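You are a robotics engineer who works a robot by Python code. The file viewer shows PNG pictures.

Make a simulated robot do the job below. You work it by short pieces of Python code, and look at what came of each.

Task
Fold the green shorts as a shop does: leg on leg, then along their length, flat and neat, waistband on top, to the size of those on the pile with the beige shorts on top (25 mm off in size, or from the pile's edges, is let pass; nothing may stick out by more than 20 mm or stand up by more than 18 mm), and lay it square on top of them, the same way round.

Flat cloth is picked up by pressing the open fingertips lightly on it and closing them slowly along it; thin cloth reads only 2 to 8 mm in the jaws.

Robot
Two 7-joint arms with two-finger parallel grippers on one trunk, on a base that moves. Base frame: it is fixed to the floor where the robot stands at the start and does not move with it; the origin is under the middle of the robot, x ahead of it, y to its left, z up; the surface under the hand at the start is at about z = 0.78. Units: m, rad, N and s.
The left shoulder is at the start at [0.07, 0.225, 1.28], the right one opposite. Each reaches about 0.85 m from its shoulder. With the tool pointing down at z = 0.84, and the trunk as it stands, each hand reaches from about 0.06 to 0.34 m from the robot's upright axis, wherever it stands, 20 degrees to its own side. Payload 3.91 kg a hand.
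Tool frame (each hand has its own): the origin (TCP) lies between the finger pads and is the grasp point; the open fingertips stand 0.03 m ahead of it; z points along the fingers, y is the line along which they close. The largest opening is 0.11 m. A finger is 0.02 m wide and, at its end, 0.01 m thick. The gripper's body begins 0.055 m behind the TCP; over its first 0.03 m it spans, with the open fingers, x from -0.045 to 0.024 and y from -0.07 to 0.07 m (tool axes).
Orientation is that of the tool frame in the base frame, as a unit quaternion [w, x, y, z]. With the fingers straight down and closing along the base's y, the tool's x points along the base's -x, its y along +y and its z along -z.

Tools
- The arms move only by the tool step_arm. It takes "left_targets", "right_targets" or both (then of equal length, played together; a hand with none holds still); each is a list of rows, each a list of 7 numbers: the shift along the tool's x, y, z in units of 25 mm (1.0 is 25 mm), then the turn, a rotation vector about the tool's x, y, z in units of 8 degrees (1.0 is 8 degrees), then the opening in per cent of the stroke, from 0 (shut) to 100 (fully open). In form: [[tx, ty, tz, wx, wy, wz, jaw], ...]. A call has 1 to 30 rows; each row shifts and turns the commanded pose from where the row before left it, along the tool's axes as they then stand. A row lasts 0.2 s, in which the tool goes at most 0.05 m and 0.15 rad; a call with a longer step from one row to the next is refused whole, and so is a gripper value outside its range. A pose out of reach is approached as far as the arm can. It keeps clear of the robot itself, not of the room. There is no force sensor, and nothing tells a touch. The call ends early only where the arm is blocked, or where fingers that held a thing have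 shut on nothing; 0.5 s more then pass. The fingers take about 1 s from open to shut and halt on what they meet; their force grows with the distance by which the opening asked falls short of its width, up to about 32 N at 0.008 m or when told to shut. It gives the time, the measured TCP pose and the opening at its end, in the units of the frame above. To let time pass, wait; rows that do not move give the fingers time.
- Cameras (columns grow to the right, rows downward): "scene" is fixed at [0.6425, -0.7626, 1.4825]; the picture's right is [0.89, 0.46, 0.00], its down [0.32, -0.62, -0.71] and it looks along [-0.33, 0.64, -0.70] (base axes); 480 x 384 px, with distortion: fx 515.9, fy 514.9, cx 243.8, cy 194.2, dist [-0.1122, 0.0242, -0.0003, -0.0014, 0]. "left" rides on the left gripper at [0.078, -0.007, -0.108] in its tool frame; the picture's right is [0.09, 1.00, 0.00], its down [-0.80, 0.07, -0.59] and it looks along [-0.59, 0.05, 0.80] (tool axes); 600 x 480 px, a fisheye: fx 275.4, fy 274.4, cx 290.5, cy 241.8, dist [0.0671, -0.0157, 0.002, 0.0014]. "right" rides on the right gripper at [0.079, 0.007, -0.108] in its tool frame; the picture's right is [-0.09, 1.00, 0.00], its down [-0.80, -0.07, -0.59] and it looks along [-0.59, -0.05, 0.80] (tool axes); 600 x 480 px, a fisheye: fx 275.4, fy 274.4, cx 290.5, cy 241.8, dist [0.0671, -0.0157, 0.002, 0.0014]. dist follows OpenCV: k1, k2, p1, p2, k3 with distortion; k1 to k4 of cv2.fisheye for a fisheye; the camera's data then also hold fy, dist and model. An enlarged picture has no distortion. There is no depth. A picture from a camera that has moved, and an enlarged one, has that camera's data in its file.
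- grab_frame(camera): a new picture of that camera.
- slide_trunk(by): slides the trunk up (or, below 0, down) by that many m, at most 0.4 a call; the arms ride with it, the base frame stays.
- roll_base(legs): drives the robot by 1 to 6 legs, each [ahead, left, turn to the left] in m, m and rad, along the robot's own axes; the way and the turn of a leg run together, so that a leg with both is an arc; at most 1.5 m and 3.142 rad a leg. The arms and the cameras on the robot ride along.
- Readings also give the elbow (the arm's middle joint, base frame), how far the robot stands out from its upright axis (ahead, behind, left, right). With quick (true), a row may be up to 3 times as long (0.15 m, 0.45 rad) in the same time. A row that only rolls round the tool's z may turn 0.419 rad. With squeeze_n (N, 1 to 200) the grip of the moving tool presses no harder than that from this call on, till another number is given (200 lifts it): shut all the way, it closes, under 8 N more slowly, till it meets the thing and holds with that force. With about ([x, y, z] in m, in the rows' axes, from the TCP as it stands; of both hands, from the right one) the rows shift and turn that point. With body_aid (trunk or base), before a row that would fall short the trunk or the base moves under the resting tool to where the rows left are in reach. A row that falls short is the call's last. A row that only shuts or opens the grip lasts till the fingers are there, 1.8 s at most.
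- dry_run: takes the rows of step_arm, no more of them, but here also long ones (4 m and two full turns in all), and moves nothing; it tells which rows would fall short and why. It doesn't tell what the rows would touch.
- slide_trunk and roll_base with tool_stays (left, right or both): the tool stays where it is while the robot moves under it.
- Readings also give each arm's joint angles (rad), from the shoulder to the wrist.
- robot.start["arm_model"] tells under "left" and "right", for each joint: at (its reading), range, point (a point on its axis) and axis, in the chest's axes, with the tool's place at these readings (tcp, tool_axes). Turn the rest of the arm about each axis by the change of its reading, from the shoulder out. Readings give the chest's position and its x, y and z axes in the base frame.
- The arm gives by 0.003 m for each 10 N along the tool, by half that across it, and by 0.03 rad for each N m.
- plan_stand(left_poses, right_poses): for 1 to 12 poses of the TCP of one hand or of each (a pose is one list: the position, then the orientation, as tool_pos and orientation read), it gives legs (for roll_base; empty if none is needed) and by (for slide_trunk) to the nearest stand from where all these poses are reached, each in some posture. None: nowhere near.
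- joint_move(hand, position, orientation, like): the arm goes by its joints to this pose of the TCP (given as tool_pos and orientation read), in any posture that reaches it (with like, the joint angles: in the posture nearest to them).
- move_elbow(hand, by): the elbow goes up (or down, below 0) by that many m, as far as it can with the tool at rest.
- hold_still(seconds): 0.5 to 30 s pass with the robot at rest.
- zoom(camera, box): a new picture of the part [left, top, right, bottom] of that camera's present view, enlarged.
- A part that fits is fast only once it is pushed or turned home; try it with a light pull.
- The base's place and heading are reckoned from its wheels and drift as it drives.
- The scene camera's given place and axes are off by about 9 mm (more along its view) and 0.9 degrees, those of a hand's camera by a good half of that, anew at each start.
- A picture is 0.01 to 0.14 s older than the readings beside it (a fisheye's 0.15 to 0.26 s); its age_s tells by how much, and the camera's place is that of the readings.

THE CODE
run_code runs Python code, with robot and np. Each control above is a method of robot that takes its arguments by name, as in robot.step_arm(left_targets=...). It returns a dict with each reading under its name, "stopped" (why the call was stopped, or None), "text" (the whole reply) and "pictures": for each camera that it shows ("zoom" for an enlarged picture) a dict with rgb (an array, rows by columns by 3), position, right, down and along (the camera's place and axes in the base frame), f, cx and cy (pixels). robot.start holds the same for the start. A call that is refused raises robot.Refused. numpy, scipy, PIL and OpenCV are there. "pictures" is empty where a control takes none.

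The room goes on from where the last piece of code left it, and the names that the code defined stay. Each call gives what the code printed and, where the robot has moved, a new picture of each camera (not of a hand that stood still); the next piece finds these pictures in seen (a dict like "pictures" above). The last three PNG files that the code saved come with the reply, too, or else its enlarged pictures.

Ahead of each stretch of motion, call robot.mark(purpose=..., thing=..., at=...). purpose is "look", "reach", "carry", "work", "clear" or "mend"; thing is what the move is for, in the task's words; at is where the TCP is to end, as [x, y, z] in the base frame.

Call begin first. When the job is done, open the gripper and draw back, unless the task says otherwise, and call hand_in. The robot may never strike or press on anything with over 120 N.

Request:
begin()

```text
The code runs in /workdir/runs/start0.
time: 0.0
left_tool_pos: [0.3716, -0.0515, 1.0528]
left_orientation: [-0.002, 0.0, 1.0, 0.001]
left_opening: 0.1101
left_joint angles: [2.449, -0.124, -2.248, 1.93, -0.55, 0.579, -2.658]
left_elbow: [0.269, 0.172, 1.499]
right_tool_pos: [0.364, -0.5087, 1.0738]
right_orientation: [0.0, 0.002, 1.0, 0.001]
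right_opening: 0.1101
right_joint angles: [0.07, 2.073, -0.305, 1.861, -1.204, 0.414, 1.845]
right_elbow: [0.079, -0.491, 1.42]
trunk travel left (down, up): [-0.775, 0.165]
robot x, y, heading: [-0.0014, 0.0005, -0.003]
stands out: [0.42, 0.26, 0.28, 0.58]
chest position: [0.0039, -0.0032, 1.2793]
chest axes: [[1.0, 0.0, -0.0031], [0.0, 1.0, 0.0025], [0.0031, -0.0025, 1.0]]
at 0 s; pictures: scene, right, left
```

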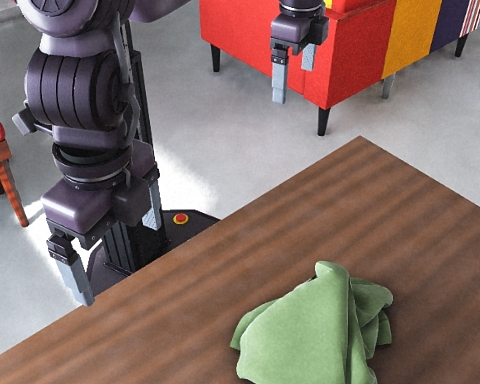

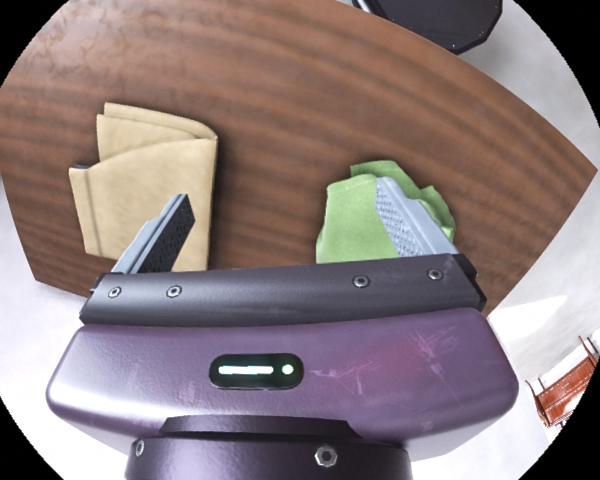

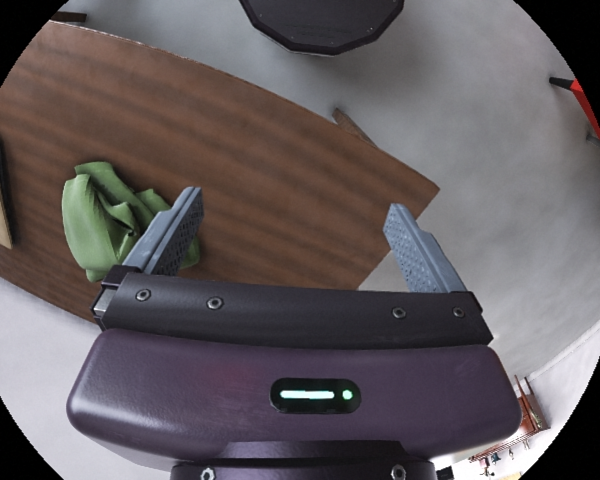

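```python
import json
s=robot.start
for k,v in s.items():
    if k not in('pictures',): print(k, ':', v)
for c,p in s['pictures'].items():
    print(c,{k:(v if k!='rgb' else v.shape) for k,v in p.items()})
import os; print(os.listdir('.'))
```

```text
stopped : None
text : time: 0.0
left_tool_pos: [0.3716, -0.0515, 1.0528]
left_orientation: [-0.002, 0.0, 1.0, 0.001]
left_opening: 0.1101
left_joint angles: [2.449, -0.124, -2.248, 1.93, -0.55, 0.579, -2.658]
left_elbow: [0.269, 0.172, 1.499]
right_tool_pos: [0.364, -0.5087, 1.0738]
right_orientation: [0.0, 0.002, 1.0, 0.001]
right_opening: 0.1101
right_joint angles: [0.07, 2.073, -0.305, 1.861, -1.204, 0.414, 1.845]
right_elbow: [0.079, -0.491, 1.42]
trunk travel left (down, up): [-0.775, 0.165]
robot x, y, heading: [-0.0014, 0.0005, -0.003]
stands out: [0.42, 0.26, 0.28, 0.58]
chest position: [0.0039, -0.0032, 1.2793]
chest axes: [[1.0, 0.0, -0.0031], [0.0, 1.0, 0.0025], [0.0031, -0.0025, 1.0]]
time : 0.0
left_tool_pos : [0.3716, -0.0515, 1.0528]
left_orientation : [-0.002, 0.0, 1.0, 0.001]
left_opening : 0.1101
left_joint angles : [2.449, -0.124, -2.248, 1.93, -0.55, 0.579, -2.658]
left_elbow : [0.269, 0.172, 1.499]
right_tool_pos : [0.364, -0.5087, 1.0738]
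right_orientation : [0.0, 0.002, 1.0, 0.001]
right_opening : 0.1101
right_joint angles : [0.07, 2.073, -0.305, 1.861, -1.204, 0.414, 1.845]
right_elbow : [0.079, -0.491, 1.42]
trunk travel left (down, up) : [-0.775, 0.165]
robot x, y, heading : [-0.0014, 0.0005, -0.003]
stands out : [0.42, 0.26, 0.28, 0.58]
chest position : [0.0039, -0.0032, 1.2793]
chest axes : [[1.0, 0.0, -0.0031], [0.0, 1.0, 0.0025], [0.0031, -0.0025, 1.0]]
arm_model : {'left': {'at': [2.44887, -0.12444, -2.24781, 1.92999, -0.54943, 0.5791, -2.65883], 'range': [[-1.15192, 2.96706], [-0.40143, 2.56563], [-2.56563, 2.56563], [0.03491, 2.51327], [-1.46608, 1.46608], [-2.00713, 2.00713], [-3.00197, 3.00197]], 'point': [[0.0661, 0.1582, 0.0], [0.0661, 0.2282, -0.0002], [0.1229, 0.2172, 0.0688], [0.2639, 0.176, 0.2201], [0.328, -0.0262, 0.0287], [0.3645, -0.0455, -0.0339], [0.3647, -0.0457, -0.0889]], 'axis': [[0.0, -1.0, 0.0025], [-0.7714, 0.0016, 0.6363], [-0.6314, 0.1223, -0.7658], [0.6508, 0.6205, -0.4375], [-0.7393, 0.3867, -0.5512], [0.4647, 0.8854, -0.0021], [-0.0033, 0.0041, 1.0]], 'slides': [False, False, False, False, False, False, False], 'tcp': [0.3651, -0.0463, -0.2239], 'tool_axes': [[-1.0, 0.0006, -0.0033], [0.0006, 1.0, -0.0041], [0.0033, -0.0041, -1.0]]}, 'right': {'at': [0.06999, 2.07275, -0.30543, 1.86035, -1.20428, 0.41382, 1.84551], 'range': [[-1.15192, 2.96706], [-0.40143, 2.56563], [-2.56563, 2.56563], [0.03491, 2.51327], [-1.46608, 1.46608], [-2.00713, 2.00713], [-3.00197, 3.00197]], 'point': [[0.0661, -0.1518, 0.0008], [0.0661, -0.2218, 0.001], [0.0629, -0.3006, 0.0443], [0.075, -0.4873, 0.1417], [0.3477, -0.4734, 0.0579], [0.3562, -0.5027, -0.0106], [0.3566, -0.5029, -0.0656]], 'axis': [[0.0, -1.0, 0.0025], [-0.9973, -0.0002, -0.0729], [-0.0351, -0.8754, 0.4821], [0.239, 0.4611, 0.8546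], [0.2435, -0.8804, 0.4069], [0.9632, 0.2687, 0.005], [0.0062, -0.0037, -1.0]], 'slides': [False, False, False, False, False, False, False], 'tcp': [0.3574, -0.5034, -0.2006], 'tool_axes': [[-1.0, 0.0027, -0.0062], [0.0027, 1.0, -0.0036], [0.0062, -0.0037, -1.0]]}}
scene {'position': array([ 0.6425, -0.7626,  1.4825]), 'right': array([0.8888, 0.4584, 0.    ]), 'down': array([ 0.3205, -0.6214, -0.7149]), 'along': array([-0.3277,  0.6354, -0.6992]), 'f': 515.9, 'cx': 243.8, 'cy': 194.2, 'fy': 514.9, 'dist': array([-0.1122,  0.0242, -0.0003, -0.0014,  0.    ]), 'model': 'radial', 'age_s': 0.083, 'rgb': (384, 480, 3)}
right {'position': array([ 0.2859, -0.5014,  1.1798]), 'right': array([9.060e-02, 9.959e-01, 9.000e-04]), 'down': array([ 0.8011, -0.0734,  0.594 ]), 'along': array([ 0.5916, -0.0531, -0.8044]), 'f': 275.4, 'cx': 290.5, 'cy': 241.8, 'fy': 274.4, 'dist': array([ 0.0671, -0.0157,  0.002 ,  0.0014]), 'model': 'fisheye', 'age_s': 0.241, 'rgb': (480, 600, 3)}
left {'position': array([ 0.2939, -0.0582,  1.1605]), 'right': array([-0.0875,  0.9962,  0.001 ]), 'down': array([0.803 , 0.07  , 0.5917]), 'along': array([ 0.5895,  0.0525, -0.8061]), 'f': 275.4, 'cx': 290.5, 'cy': 241.8, 'fy': 274.4, 'dist': array([ 0.0671, -0.0157,  0.002 ,  0.0014]), 'model': 'fisheye', 'age_s': 0.228, 'rgb': (480, 600, 3)}
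['now.json', '.link', '.new', '.mark', '.shown', 'printed.txt', 'pics']
at 0 s; pictures: none, as the robot has not moved
```

```python
import cv2
from PIL import Image
from scipy.spatial.transform import Rotation as Rot
def proj(p,P):
    P=np.asarray(P,float); sh=P.shape[:-1]; P=P.reshape(-1,3)
    d=P-p['position']
    X=d@p['right'];Y=d@p['down'];Z=d@p['along']
    m=p.get('model',None); fy=p.get('fy',p['f'])
    if m=='fisheye':
        r=np.hypot(X,Y); th=np.arctan2(r,Z); k=p['dist']
        td=th*(1+k[0]*th**2+k[1]*th**4+k[2]*th**6+k[3]*th**8)
        s=td/np.maximum(r,1e-9); u=X*s; v=Y*s
        bad=th>1.5
    else:
        x=X/np.maximum(Z,1e-6);y=Y/np.maximum(Z,1e-6)
        k=p.get('dist',np.zeros(5))
        if k is None: k=np.zeros(5)
        r2=x*x+y*y; ra=1+k[0]*r2+k[1]*r2**2+k[4]*r2**3
        u=x*ra+2*k[2]*x*y+k[3]*(r2+2*x*x); v=y*ra+k[2]*(r2+2*y*y)+2*k[3]*x*y
        bad=(Z<=0)|(r2>1.5)
    o=np.stack([p['cx']+p['f']*u,p['cy']+fy*v],-1); o[bad]=-1e4
    return o.reshape(sh+(2,))
def ray(p,uv):
    uv=np.asarray(uv,float).reshape(-1,1,2)
    K=np.array([[p['f'],0,p['cx']],[0,p.get('fy',p['f']),p['cy']],[0,0,1]])
    if p.get('model')=='fisheye':
        n=cv2.fisheye.undistortPoints(uv,K,np.asarray(p['dist'],float).reshape(4,1))
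    else:
        k=p.get('dist',None)
        n=cv2.undistortPoints(uv,K,np.zeros(5) if k is None else np.asarray(k,float))
    n=n.reshape(-1,2)
    d=n[:,:1]*p['right']+n[:,1:]*p['down']+p['along']
    return d/np.linalg.norm(d,axis=1,keepdims=True)
def onz(p,uv,z=0.78):
    d=ray(p,uv); t=(z-p['position'][2])/d[:,2]
    return p['position']+d*t[:,None]
def tri(pa,ua,pb,ub):
    a=ray(pa,ua)[0];b=ray(pb,ub)[0]
    t=np.linalg.lstsq(np.stack([a,-b],1),pb['position']-pa['position'],rcond=None)[0]
    A=pa['position']+a*t[0];B=pb['position']+b*t[1]
    return (A+B)/2,np.linalg.norm(A-B)
def top(p,x0=0.15,x1=0.85,y0=-1.0,y1=0.2,z=0.78,res=0.00125,grid=True,name=None,step=0.05):
    # up = +x, left = +y
    xs=np.arange(x1,x0,-res); ys=np.arange(y1,y0,-res)
    P=np.stack(list(np.meshgrid(xs,ys,indexing='ij'))+[np.full((len(xs),len(ys)),z)],-1)
    uv=proj(p,P).astype(np.float32)
    im=cv2.remap(np.ascontiguousarray(p['rgb']),uv[...,0],uv[...,1],cv2.INTER_CUBIC)
    if grid:
        ov=im.copy()
        for x in np.arange(np.ceil(x0/step)*step,x1,step):
            r=int(round((x1-x)/res)); cv2.line(ov,(0,r),(im.shape[1],r),(255,255,255),1)
        for y in np.arange(np.ceil(y0/step)*step,y1,step):
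            c=int(round((y1-y)/res)); cv2.line(ov,(c,0),(c,im.shape[0]),(255,255,255),1)
        im=cv2.addWeighted(ov,0.22,im,0.78,0)
        for x in np.arange(np.ceil(x0/step)*step,x1,step):
            r=int(round((x1-x)/res)); cv2.putText(im,'%.2f'%x,(2,r-2),0,0.38,(255,255,0),1)
        for y in np.arange(np.ceil(y0/step)*step,y1,step):
            c=int(round((y1-y)/res)); cv2.putText(im,'%.2f'%y,(c-16,11),0,0.33,(0,255,255),1)
    if name: Image.fromarray(im).save(name)
    return im
P0=robot.start['pictures']
top(P0['scene'],name='t_s.png');top(P0['right'],name='t_r.png');top(P0['left'],name='t_l.png')
```

```text
at 0 s; pictures: t_s.png, t_r.png, t_l.png
```

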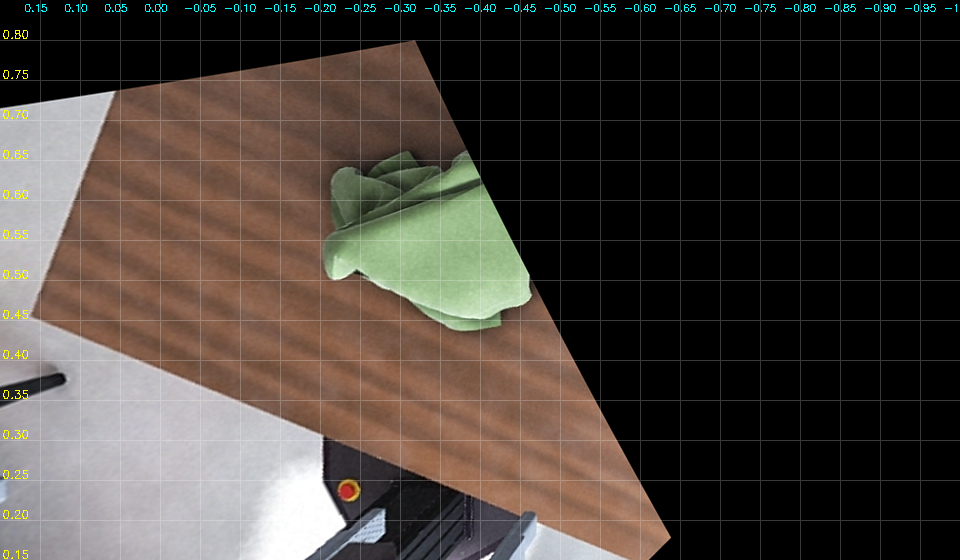

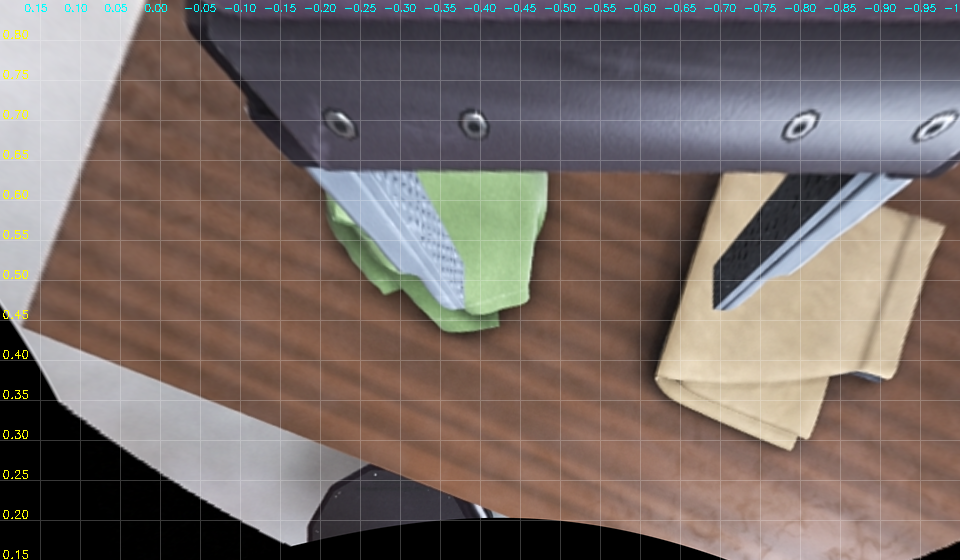

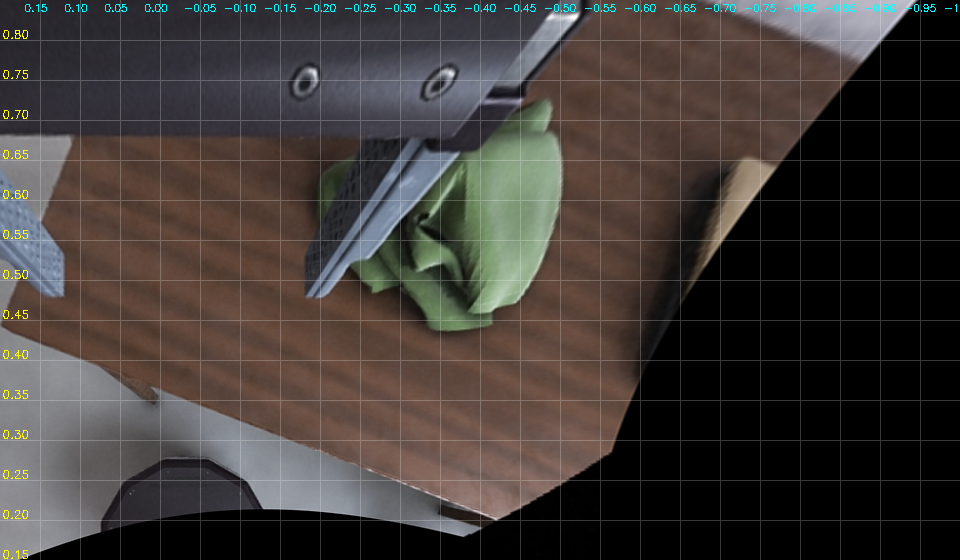

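```python
z1=robot.zoom(camera='scene',box=[220,240,400,384])
z2=robot.zoom(camera='right',box=[40,80,260,290])
z3=robot.zoom(camera='left',box=[40,140,220,300])
for i,z in enumerate((z1,z2,z3)):
    p=z['pictures']['zoom']; print({k:(v if k!='rgb' else v.shape) for k,v in p.items()})
    Image.fromarray(p['rgb']).save(f'z{i}.png')
```

```text
{'position': array([ 0.6425, -0.7626,  1.4825]), 'right': array([0.8888, 0.4584, 0.    ]), 'down': array([ 0.3205, -0.6214, -0.7149]), 'along': array([-0.3277,  0.6354, -0.6992]), 'f': 1325.0, 'cx': 64.5, 'cy': -118.0, 'age_s': 0.083, 'rgb': (384, 480, 3)}
{'position': array([ 0.2859, -0.5014,  1.1798]), 'right': array([9.060e-02, 9.959e-01, 9.000e-04]), 'down': array([ 0.8011, -0.0734,  0.594 ]), 'along': array([ 0.5916, -0.0531, -0.8044]), 'f': 472.4, 'cx': 652.8, 'cy': 456.5, 'age_s': 0.241, 'rgb': (600, 600, 3)}
{'position': array([ 0.2939, -0.0582,  1.1605]), 'right': array([-0.0875,  0.9962,  0.001 ]), 'down': array([0.803 , 0.07  , 0.5917]), 'along': array([ 0.5895,  0.0525, -0.8061]), 'f': 601.4, 'cx': 756.8, 'cy': 369.2, 'age_s': 0.228, 'rgb': (600, 600, 3)}
at 0 s; pictures: z0.png, z1.png, z2.png
```

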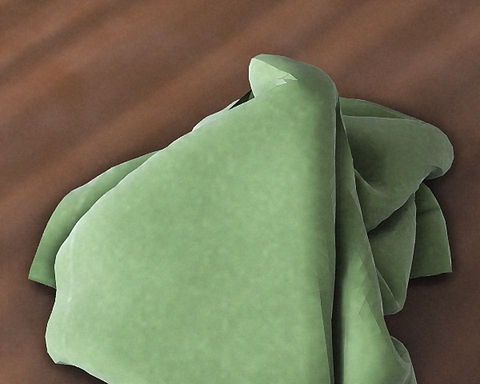

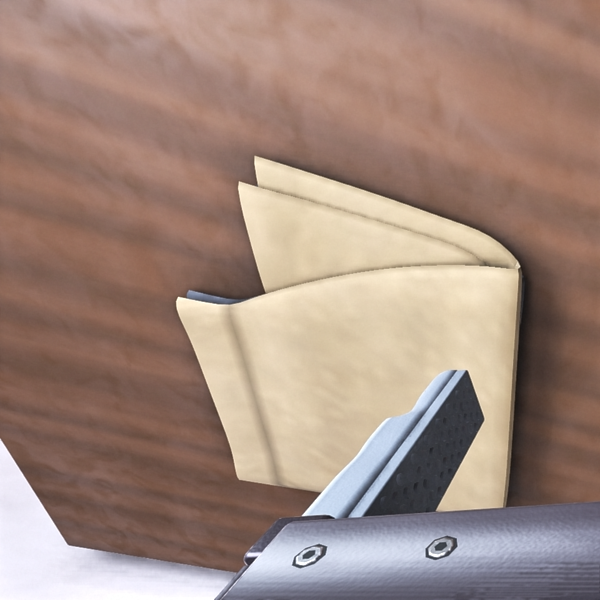

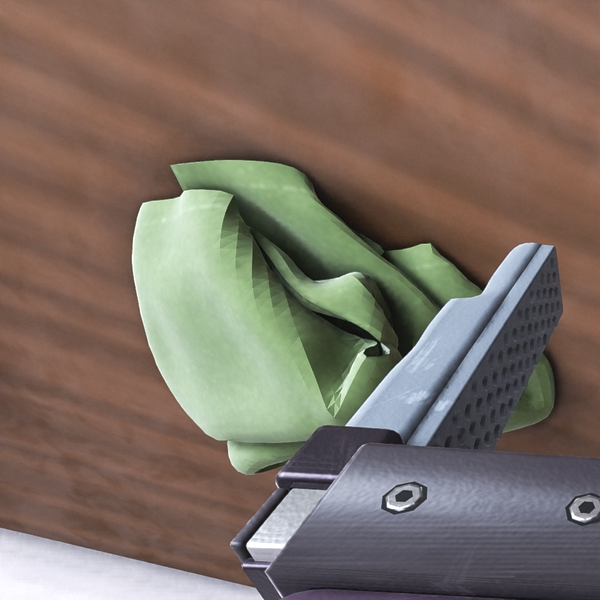

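```python
def zm(cam,box,name=None,scale=1.5):
    p=robot.zoom(camera=cam,box=box)['pictures']['zoom']
    if name:
        im=Image.fromarray(p['rgb']); im=im.resize((int(im.width*scale),int(im.height*scale)),Image.BICUBIC); im.save(name)
    return p
za=zm('right',[305,145,465,275],'z0.png')
zb=zm('left',[55,150,155,250],'z1.png')
zc=zm('left',[55,200,205,300],'z2.png')
```

```text
at 0 s; pictures: z0.png, z1.png, z2.png
```

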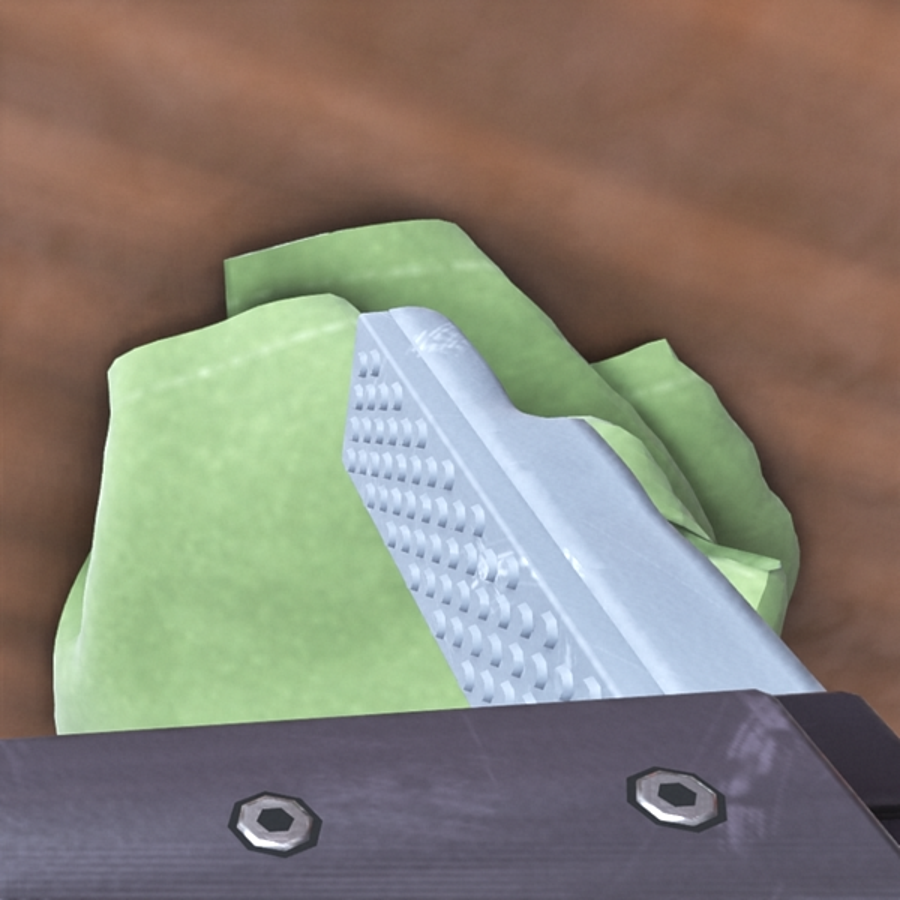

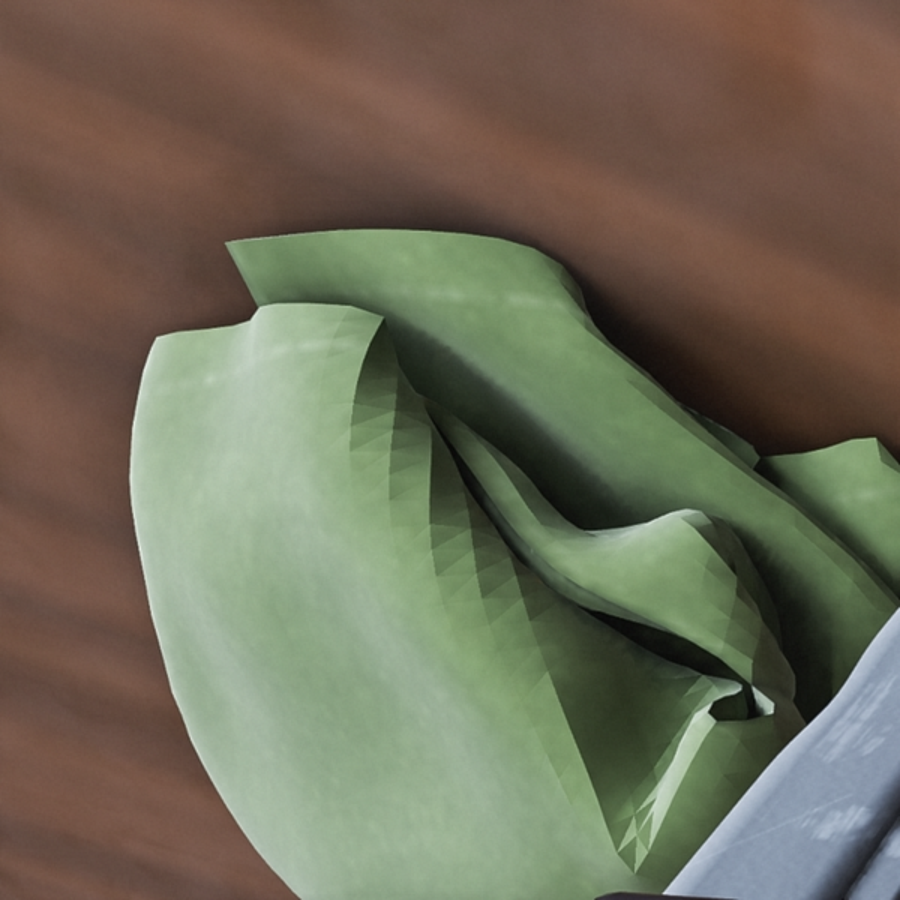

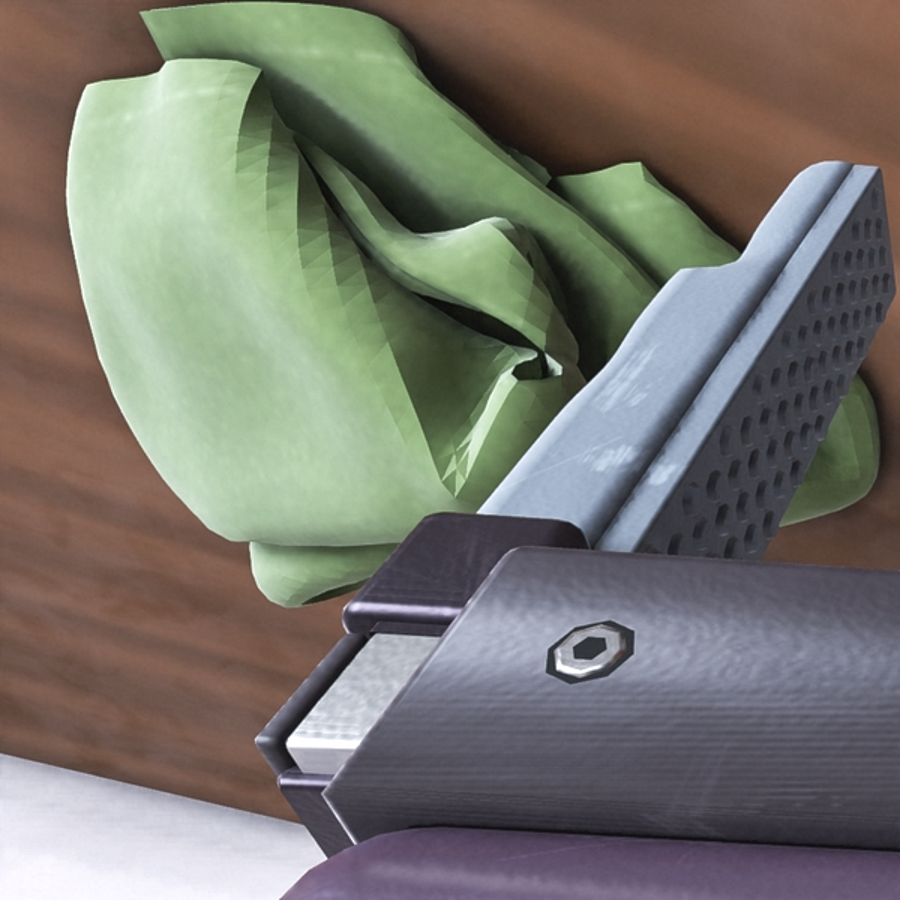

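```python
za=zm('scene',[300,250,400,384],'z0.png',2)
zb=zm('scene',[220,270,320,384],'z1.png',2)
zc=zm('right',[60,90,180,210],'z2.png')
```

```text
at 0 s; pictures: z0.png, z1.png, z2.png
```

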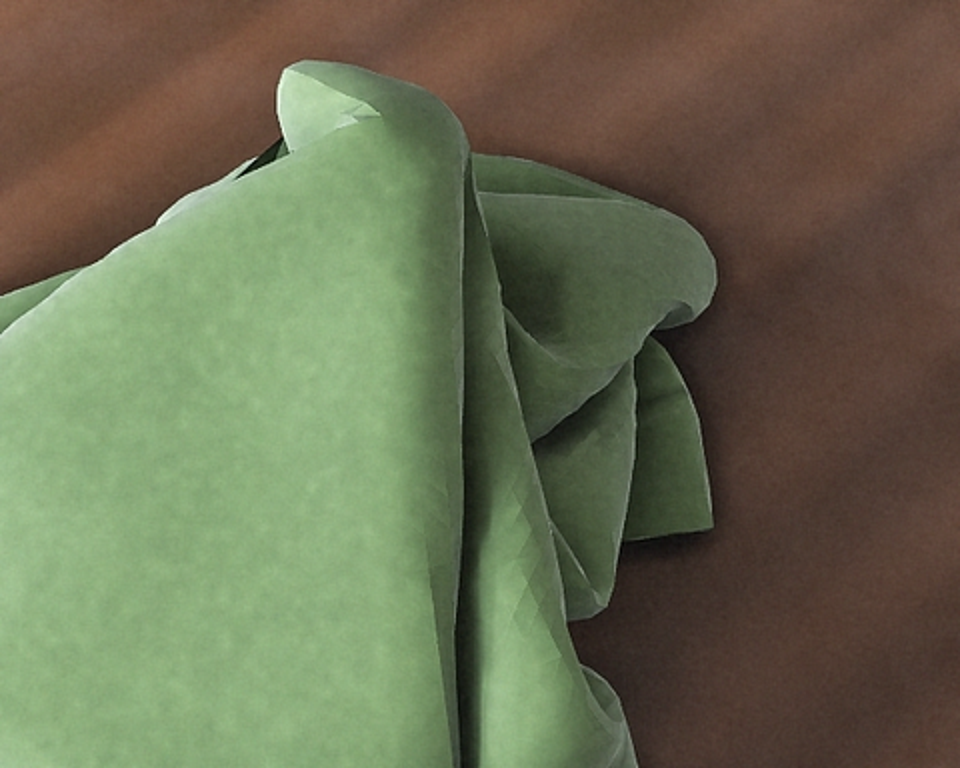

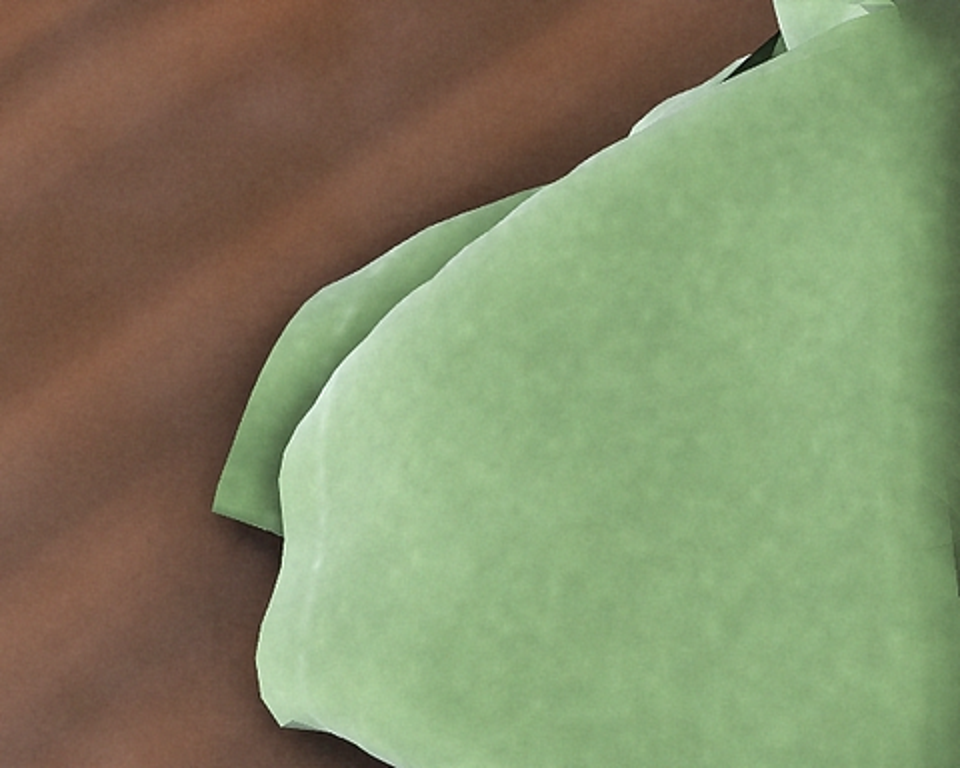

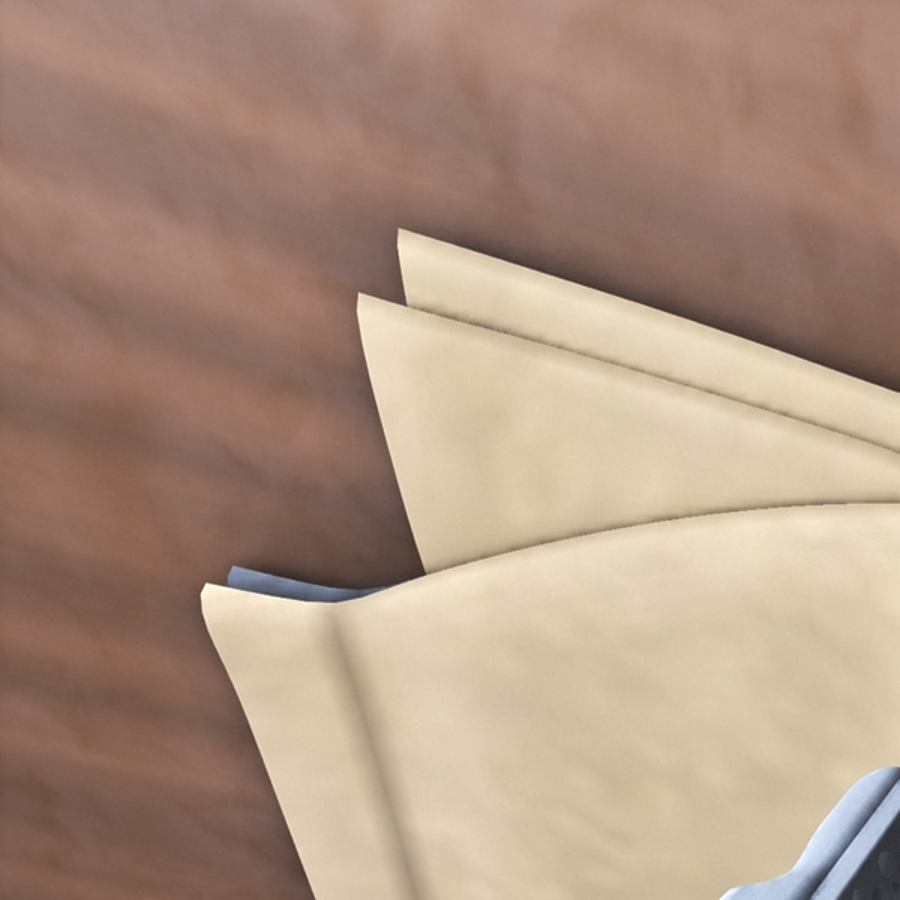

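```python
S=P0['scene'];L0=P0['left'];R0=P0['right']
# table corner by triangulation
print('corner',tri(S,(360,136),L0,(440,189)),tri(S,(360,136),R0,(597,170)))
for nm,p,pts in(('scene',S,[(0,354),(100,294),(220,220),(360,136),(420,170),(479,204)]),('left',L0,[(55,21),(200,63),(335,124),(440,189),(360,287),(0,277),(90,322)]),('right',R0,[(350,4),(470,70),(597,170),(505,315),(35,281),(3,180),(85,297)])):
    print(nm);print(onz(p,pts).round(3))
zs=robot.zoom(camera='scene',box=[300,250,400,384])['pictures']['zoom']
print(onz(zs,np.array([(712,527),(622,541),(680,388),(640,400),(655,338)])/2,0.783).round(3))
AM=robot.start['arm_model']
def fk(h,q,full=False):
    m=AM[h];R=np.eye(3);t=np.zeros(3);pts=[];ax=[]
    for i in range(7):
        a=np.array(m['axis'][i]);a/=np.linalg.norm(a);p=np.array(m['point'][i])
        pts.append(R@p+t);ax.append(R@a)
        Ri=Rot.from_rotvec(a*(q[i]-m['at'][i])).as_matrix()
        t=R@(p-Ri@p)+t;R=R@Ri
    P=R@np.array(m['tcp'])+t;M=R@np.array(m['tool_axes']).T
    return (P,M,np.array(pts),np.array(ax)) if full else (P,M)
print(fk('left',np.zeros(7),True));print(fk('right',np.zeros(7),True))
```

```text
corner (array([0.45168002, 0.21658146, 0.74440564]), np.float64(0.016241139492154995)) (array([0.45025065, 0.19114825, 0.76212473]), np.float64(0.011375934314399082))
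scene
[[ 0.144 -0.603  0.78 ]
 [ 0.211 -0.441  0.78 ]
 [ 0.305 -0.205  0.78 ]
 [ 0.458  0.159  0.78 ]
 [ 0.606  0.108  0.78 ]
 [ 0.735  0.062  0.78 ]]
left
[[ 0.206 -0.407  0.78 ]
 [ 0.297 -0.175  0.78 ]
 [ 0.368  0.01   0.78 ]
 [ 0.444  0.2    0.78 ]
 [ 0.673  0.115  0.78 ]
 [ 0.776 -0.878  0.78 ]
 [ 0.898 -0.567  0.78 ]]
right
[[ 0.21  -0.418  0.78 ]
 [ 0.291 -0.237  0.78 ]
 [ 0.443  0.172  0.78 ]
 [ 0.906  0.078  0.78 ]
 [ 0.651 -1.253  0.78 ]
 [ 0.358 -1.131  0.78 ]
 [ 0.711 -1.083  0.78 ]]
[[ 0.663 -0.311  0.783]
 [ 0.642 -0.327  0.783]
 [ 0.643 -0.273  0.783]
 [ 0.634 -0.282  0.783]
 [ 0.632 -0.261  0.783]]
(array([ 0.0686534 ,  0.22591496, -0.85010906]), array([[-1.00000150e+00, -1.20573000e-05,  2.87366208e-03],
       [-6.13359718e-06,  1.00000508e+00, -2.64718854e-03],
       [-2.87117232e-03, -2.64920016e-03, -1.00000622e+00]]), array([[ 6.61000000e-02,  1.58200000e-01,  0.00000000e+00],
       [ 6.60840342e-02,  2.28200111e-01, -1.55762524e-04],
       [ 6.64259378e-02,  2.27978958e-01, -9.02006080e-02],
       [ 8.71109578e-02,  2.27429066e-01, -3.00062366e-01],
       [ 6.78771580e-02,  2.26698675e-01, -5.85118742e-01],
       [ 6.81574065e-02,  2.26495631e-01, -6.60107943e-01],
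       [ 6.83109286e-02,  2.26318859e-01, -7.15108172e-01]]), array([[ 0.00000000e+00, -9.99996875e-01,  2.49999219e-03],
       [ 9.99995494e-01,  1.67553279e-05,  3.00201683e-03],
       [-3.02294995e-03,  2.59118822e-03,  9.99992074e-01],
       [ 1.76112702e-05, -9.99996618e-01,  2.60078312e-03],
       [ 9.99995581e-01,  6.44332300e-05,  2.97205436e-03],
       [ 4.55642560e-05, -9.99996504e-01,  2.64392359e-03],
       [-2.87362229e-03,  2.64715188e-03,  9.99992367e-01]]))
(array([ 0.06854362, -0.22396202, -0.84884612]), array([[-1.00001827e+00, -2.30668590e-05,  3.04002156e-03],
       [-8.30502297e-06,  1.00000701e+00, -2.57753177e-03],
       [-3.03001080e-03, -2.49431477e-03, -1.00001812e+00]]), array([[ 0.0661    , -0.1518    ,  0.0008    ],
       [ 0.06610175, -0.2218    ,  0.00099994],
       [ 0.06631911, -0.22194904, -0.0889695 ],
       [ 0.08698893, -0.22253599, -0.29888014],
       [ 0.06778197, -0.22324718, -0.5838565 ],
       [ 0.06801549, -0.22341392, -0.65884255],
       [ 0.06817021, -0.22361345, -0.71384379]]), array([[ 0.00000000e+00, -9.99996875e-01,  2.49999219e-03],
       [-9.99995566e-01, -2.51951951e-05, -2.97780020e-03],
       [ 2.94263343e-03, -2.56629810e-03, -9.99992377e-01],
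       [ 6.40029294e-05, -9.99996619e-01,  2.59967670e-03],
       [-9.99995444e-01, -5.26496273e-05, -3.01823429e-03],
       [ 3.45821135e-05, -9.99996620e-01,  2.59993131e-03],
       [ 3.03994233e-03, -2.57746459e-03, -9.99992058e-01]]))
at 0 s; pictures: 011_zoom.png
```

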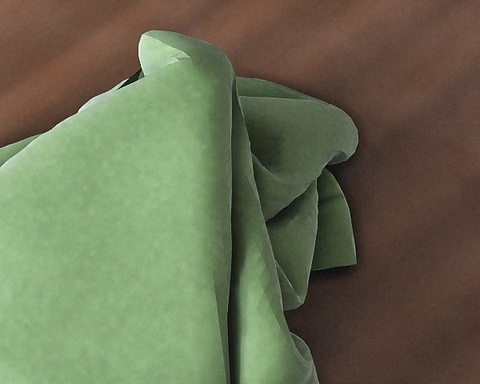

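```python
TH=np.radians(-21.6)
RT=Rot.from_euler('z',TH).as_matrix()   # table axes (n,t,z) in base frame
def W(n,t,z): return RT@np.array([n,t,z],float)
def Tt(P): return np.asarray(P)@RT
RD=np.array([[-1,0,0],[0,1,0],[0,0,-1.]])
def Rz(a): return Rot.from_euler('z',a,degrees=True).as_matrix()
def Ry(a): return Rot.from_euler('y',a,degrees=True).as_matrix()
def Rx(a): return Rot.from_euler('x',a,degrees=True).as_matrix()
def rotv(a,th):
    K=np.array([[0,-a[2],a[1]],[a[2],0,-a[0]],[-a[1],a[0],0]]);return np.eye(3)+np.sin(th)*K+(1-np.cos(th))*K@K
_A={h:dict(ax=[np.array(a)/np.linalg.norm(a) for a in AM[h]['axis']],pt=[np.array(p) for p in AM[h]['point']],at=np.array(AM[h]['at']),tcp=np.array(AM[h]['tcp']),M=Rot.from_matrix(np.array(AM[h]['tool_axes']).T).as_matrix(),rg=np.array(AM[h]['range'])) for h in AM}
def fk(h,q):
    m=_A[h];R=np.eye(3);t=np.zeros(3);pts=[];ax=[]
    for i in range(7):
        a=m['ax'][i];p=m['pt'][i];pts.append(R@p+t);ax.append(R@a)
        Ri=rotv(a,q[i]-m['at'][i]);t=R@(p-Ri@p)+t;R=R@Ri
    return R@m['tcp']+t,R@m['M'],np.array(pts),np.array(ax)
def ik(h,P,M,q0,it=40,mg=0.03):
    q=np.array(q0,float);rg=_A[h]['rg'];lo=rg[:,0]+mg;hi=rg[:,1]-mg
    for _ in range(it):
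        p,m,pts,ax=fk(h,q)
        rv=cv2.Rodrigues(M@m.T)[0].ravel()
        e=np.r_[P-p,0.25*rv]
        if np.linalg.norm(e)<7e-4: return q,True
        J=np.vstack([np.cross(ax,p-pts).T,0.25*ax.T])
        for _k in range(3):
            dq=J.T@np.linalg.solve(J@J.T+1e-3*np.eye(6),e)
            b=((q<=lo+1e-6)&(dq<0))|((q>=hi-1e-6)&(dq>0))
            if not b.any():break
            J[:,b]=0
        dq*=min(1,0.4/max(abs(dq).max(),1e-9));q=np.clip(q+dq,lo,hi)
    return q,False
seeds={h:[_A[h]['at'],np.array([0.8,0.5,0,1.2,0,-1.5,0]),np.array([0.3,1.5,0,1.5,-1.0 if h=='right' else 1.0,0,0])] for h in AM}
import time
t0=time.time()
for cz in (1.28,1.15,1.03):
  for yaw in (0,90,-90):
    print('chest',cz,'yaw',yaw)
    for y in (0.1,-0.05,-0.2,-0.4):
        s=''
        for x in np.arange(0.25,0.76,0.05):
            ok=any(ik('right',np.array([x,y,0.81-cz]),Rz(yaw)@RD,q0,30)[1] for q0 in seeds['right'])
            s+='#' if ok else '.'
        print('  y',y,s)
print(time.time()-t0)
```

```text
chest 1.28 yaw 0
  y 0.1 ######.....
  y -0.05 ########...
  y -0.2 #########..
  y -0.4 ########...
chest 1.28 yaw 90
  y 0.1 #######....
  y -0.05 ########...
  y -0.2 #########..
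  y -0.4 ########...
chest 1.28 yaw -90
  y 0.1 ######.....
  y -0.05 ########...
  y -0.2 #########..
  y -0.4 ########...
chest 1.15 yaw 0
  y 0.1 ...###.....
  y -0.05 ...######..
  y -0.2 .#########.
  y -0.4 #########..
chest 1.15 yaw 90
  y 0.1 ...###.....
  y -0.05 ...######..
  y -0.2 .#########.
  y -0.4 #########..
chest 1.15 yaw -90
  y 0.1 ...###.....
  y -0.05 .....####..
  y -0.2 ......####.
  y -0.4 .....####..
chest 1.03 yaw 0
  y 0.1 .....##....
  y -0.05 ....######.
  y -0.2 ..########.
  y -0.4 ##########.
chest 1.03 yaw 90
  y 0.1 ...####....
  y -0.05 ....######.
  y -0.2 ..########.
  y -0.4 ##########.
chest 1.03 yaw -90
  y 0.1 ...........
  y -0.05 ........##.
  y -0.2 .........#.
  y -0.4 ........##.
4.467323064804077
at 0 s; pictures: none, as the robot has not moved
```

```python
za=zm('scene',[60,0,240,300],'z0.png',2)
zb=zm('left',[220,0,420,150],'z1.png',1.3)
for z in (0.2,0.3,0.4): print(z,onz(S,[(180,218),(140,262),(162,250),(105,262),(222,218)],z).round(3)[:,:2].tolist())
for z in (0.1,0.2,0.3): print(z,onz(L0,[(290,52),(335,54),(375,40),(403,8),(255,30),(240,2)],z).round(3)[:,:2].tolist())
```

```text
0.2 [[-0.098, 0.2], [-0.109, -0.019], [-0.074, 0.054], [-0.207, -0.071], [0.029, 0.266]]
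0.3 [[-0.04, 0.125], [-0.05, -0.077], [-0.018, -0.009], [-0.141, -0.125], [0.077, 0.186]]
0.4 [[0.017, 0.05], [0.008, -0.135], [0.038, -0.073], [-0.075, -0.179], [0.124, 0.106]]
0.1 [[0.252, -0.063], [0.241, 0.094], [0.165, 0.229], [0.024, 0.313], [0.181, -0.189], [0.08, -0.247]]
0.2 [[0.256, -0.062], [0.246, 0.08], [0.178, 0.202], [0.049, 0.278], [0.191, -0.177], [0.1, -0.229]]
0.3 [[0.26, -0.062], [0.251, 0.066], [0.19, 0.175], [0.075, 0.243], [0.202, -0.165], [0.121, -0.212]]
at 0 s; pictures: z0.png, z1.png
```

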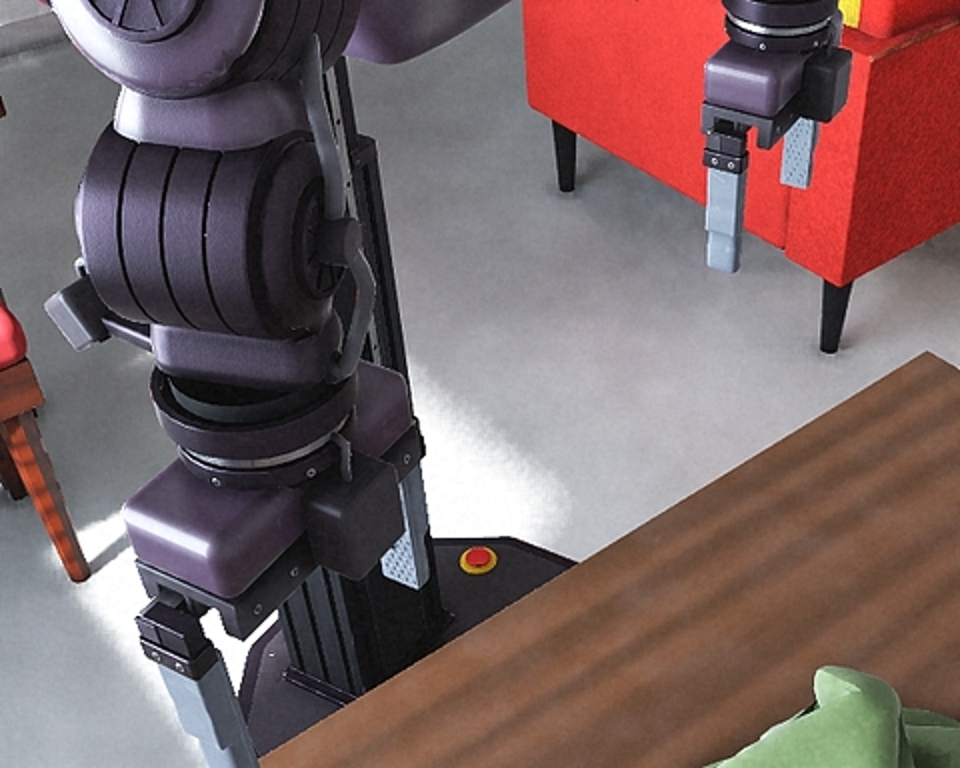

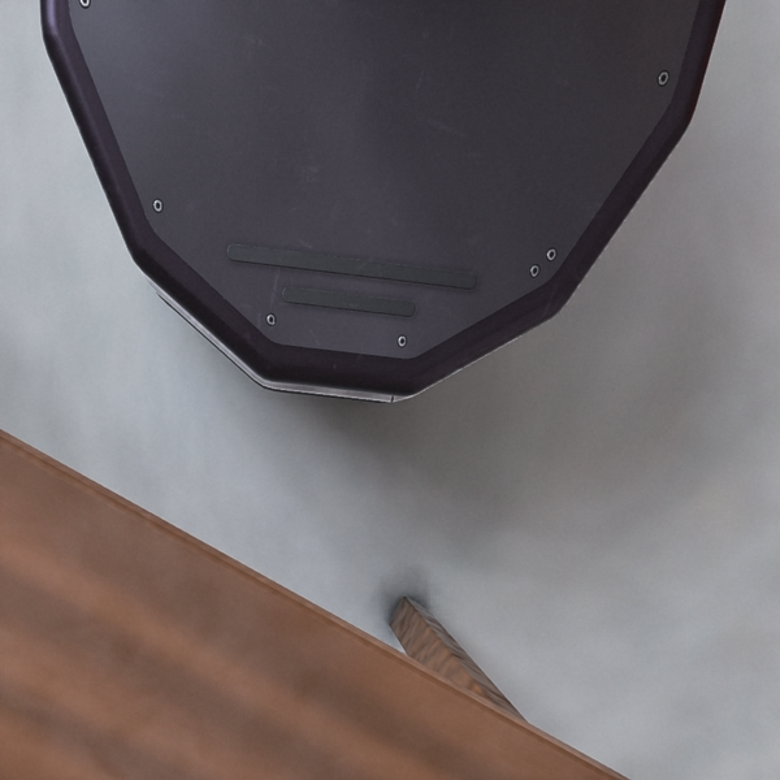

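```python
ST=dict(robot.start)
def upd(r):
    for k,v in r.items():
        if k not in('pictures','text'): ST[k]=v
    if r.get('stopped'): print('STOPPED',r['stopped'])
    return r
def roll_to(n,t,hd_deg=0,**kw):
    x,y,h=ST['robot x, y, heading'];G=W(n,t,0)[:2];th=TH+np.radians(hd_deg)-h
    D=np.array([[np.cos(h),np.sin(h)],[-np.sin(h),np.cos(h)]])@(G-[x,y])
    if abs(th)>1e-4:
        V=np.array([[np.sin(th)/th,-(1-np.cos(th))/th],[(1-np.cos(th))/th,np.sin(th)/th]]);D=np.linalg.solve(V,D)
    return upd(robot.roll_base(legs=[[float(D[0]),float(D[1]),float(th)]],**kw))
robot.mark(purpose='reach',thing='green shorts',at=W(0.53,-0.11,1.05).tolist())
r=roll_to(0.16,-0.06);print(r['text']);print(W(0.16,-0.06,0))
```

```text
time: 2.1
left_tool_pos: [0.4544, -0.3021, 1.0519]
left_orientation: [-0.002, 0.189, 0.982, 0.002]
left_opening: 0.1101
left_joint angles: [2.447, -0.127, -2.248, 1.927, -0.55, 0.581, -2.66]
left_elbow: [0.441, -0.055, 1.499]
right_tool_pos: [0.2777, -0.7238, 1.0722]
right_orientation: [-0.001, 0.19, 0.982, 0.003]
right_opening: 0.1101
right_joint angles: [0.068, 2.072, -0.305, 1.859, -1.204, 0.415, 1.845]
right_elbow: [0.02, -0.6, 1.419]
trunk travel left (down, up): [-0.774, 0.166]
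robot x, y, heading: [0.1265, -0.1162, -0.379]
stands out: [0.42, 0.26, 0.28, 0.58]
chest position: [0.1309, -0.121, 1.2793]
chest axes: [[0.9288, -0.3706, -0.0043], [0.3706, 0.9288, 0.0037], [0.0026, -0.0051, 1.0]]
[ 0.12667676 -0.11468652  0.        ]
at 2 s; pictures: scene, right, left
```

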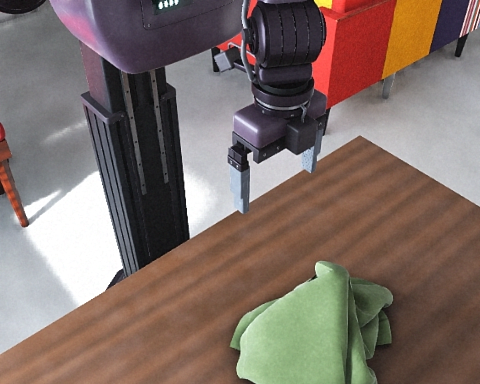

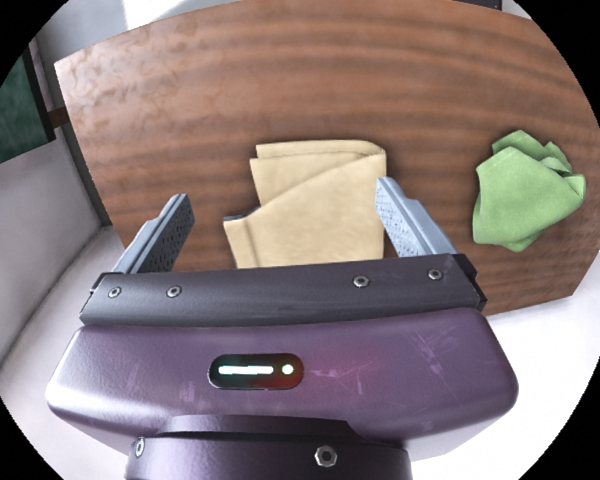

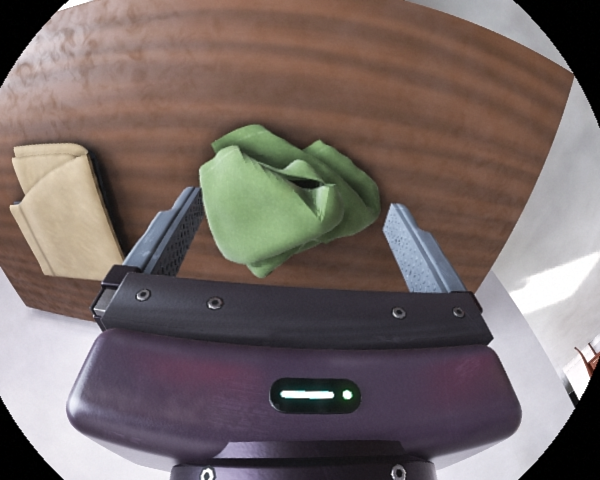

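```python
P1={k:dict(v) for k,v in seen.items()}
Zl=zm('left',[0,130,150,290],'z0.png')
Zr=zm('right',[205,120,405,280],'z1.png')
Zg=zm('left',[190,110,390,290],'z2.png')
```

```text
at 2 s; pictures: z0.png, z1.png, z2.png
```

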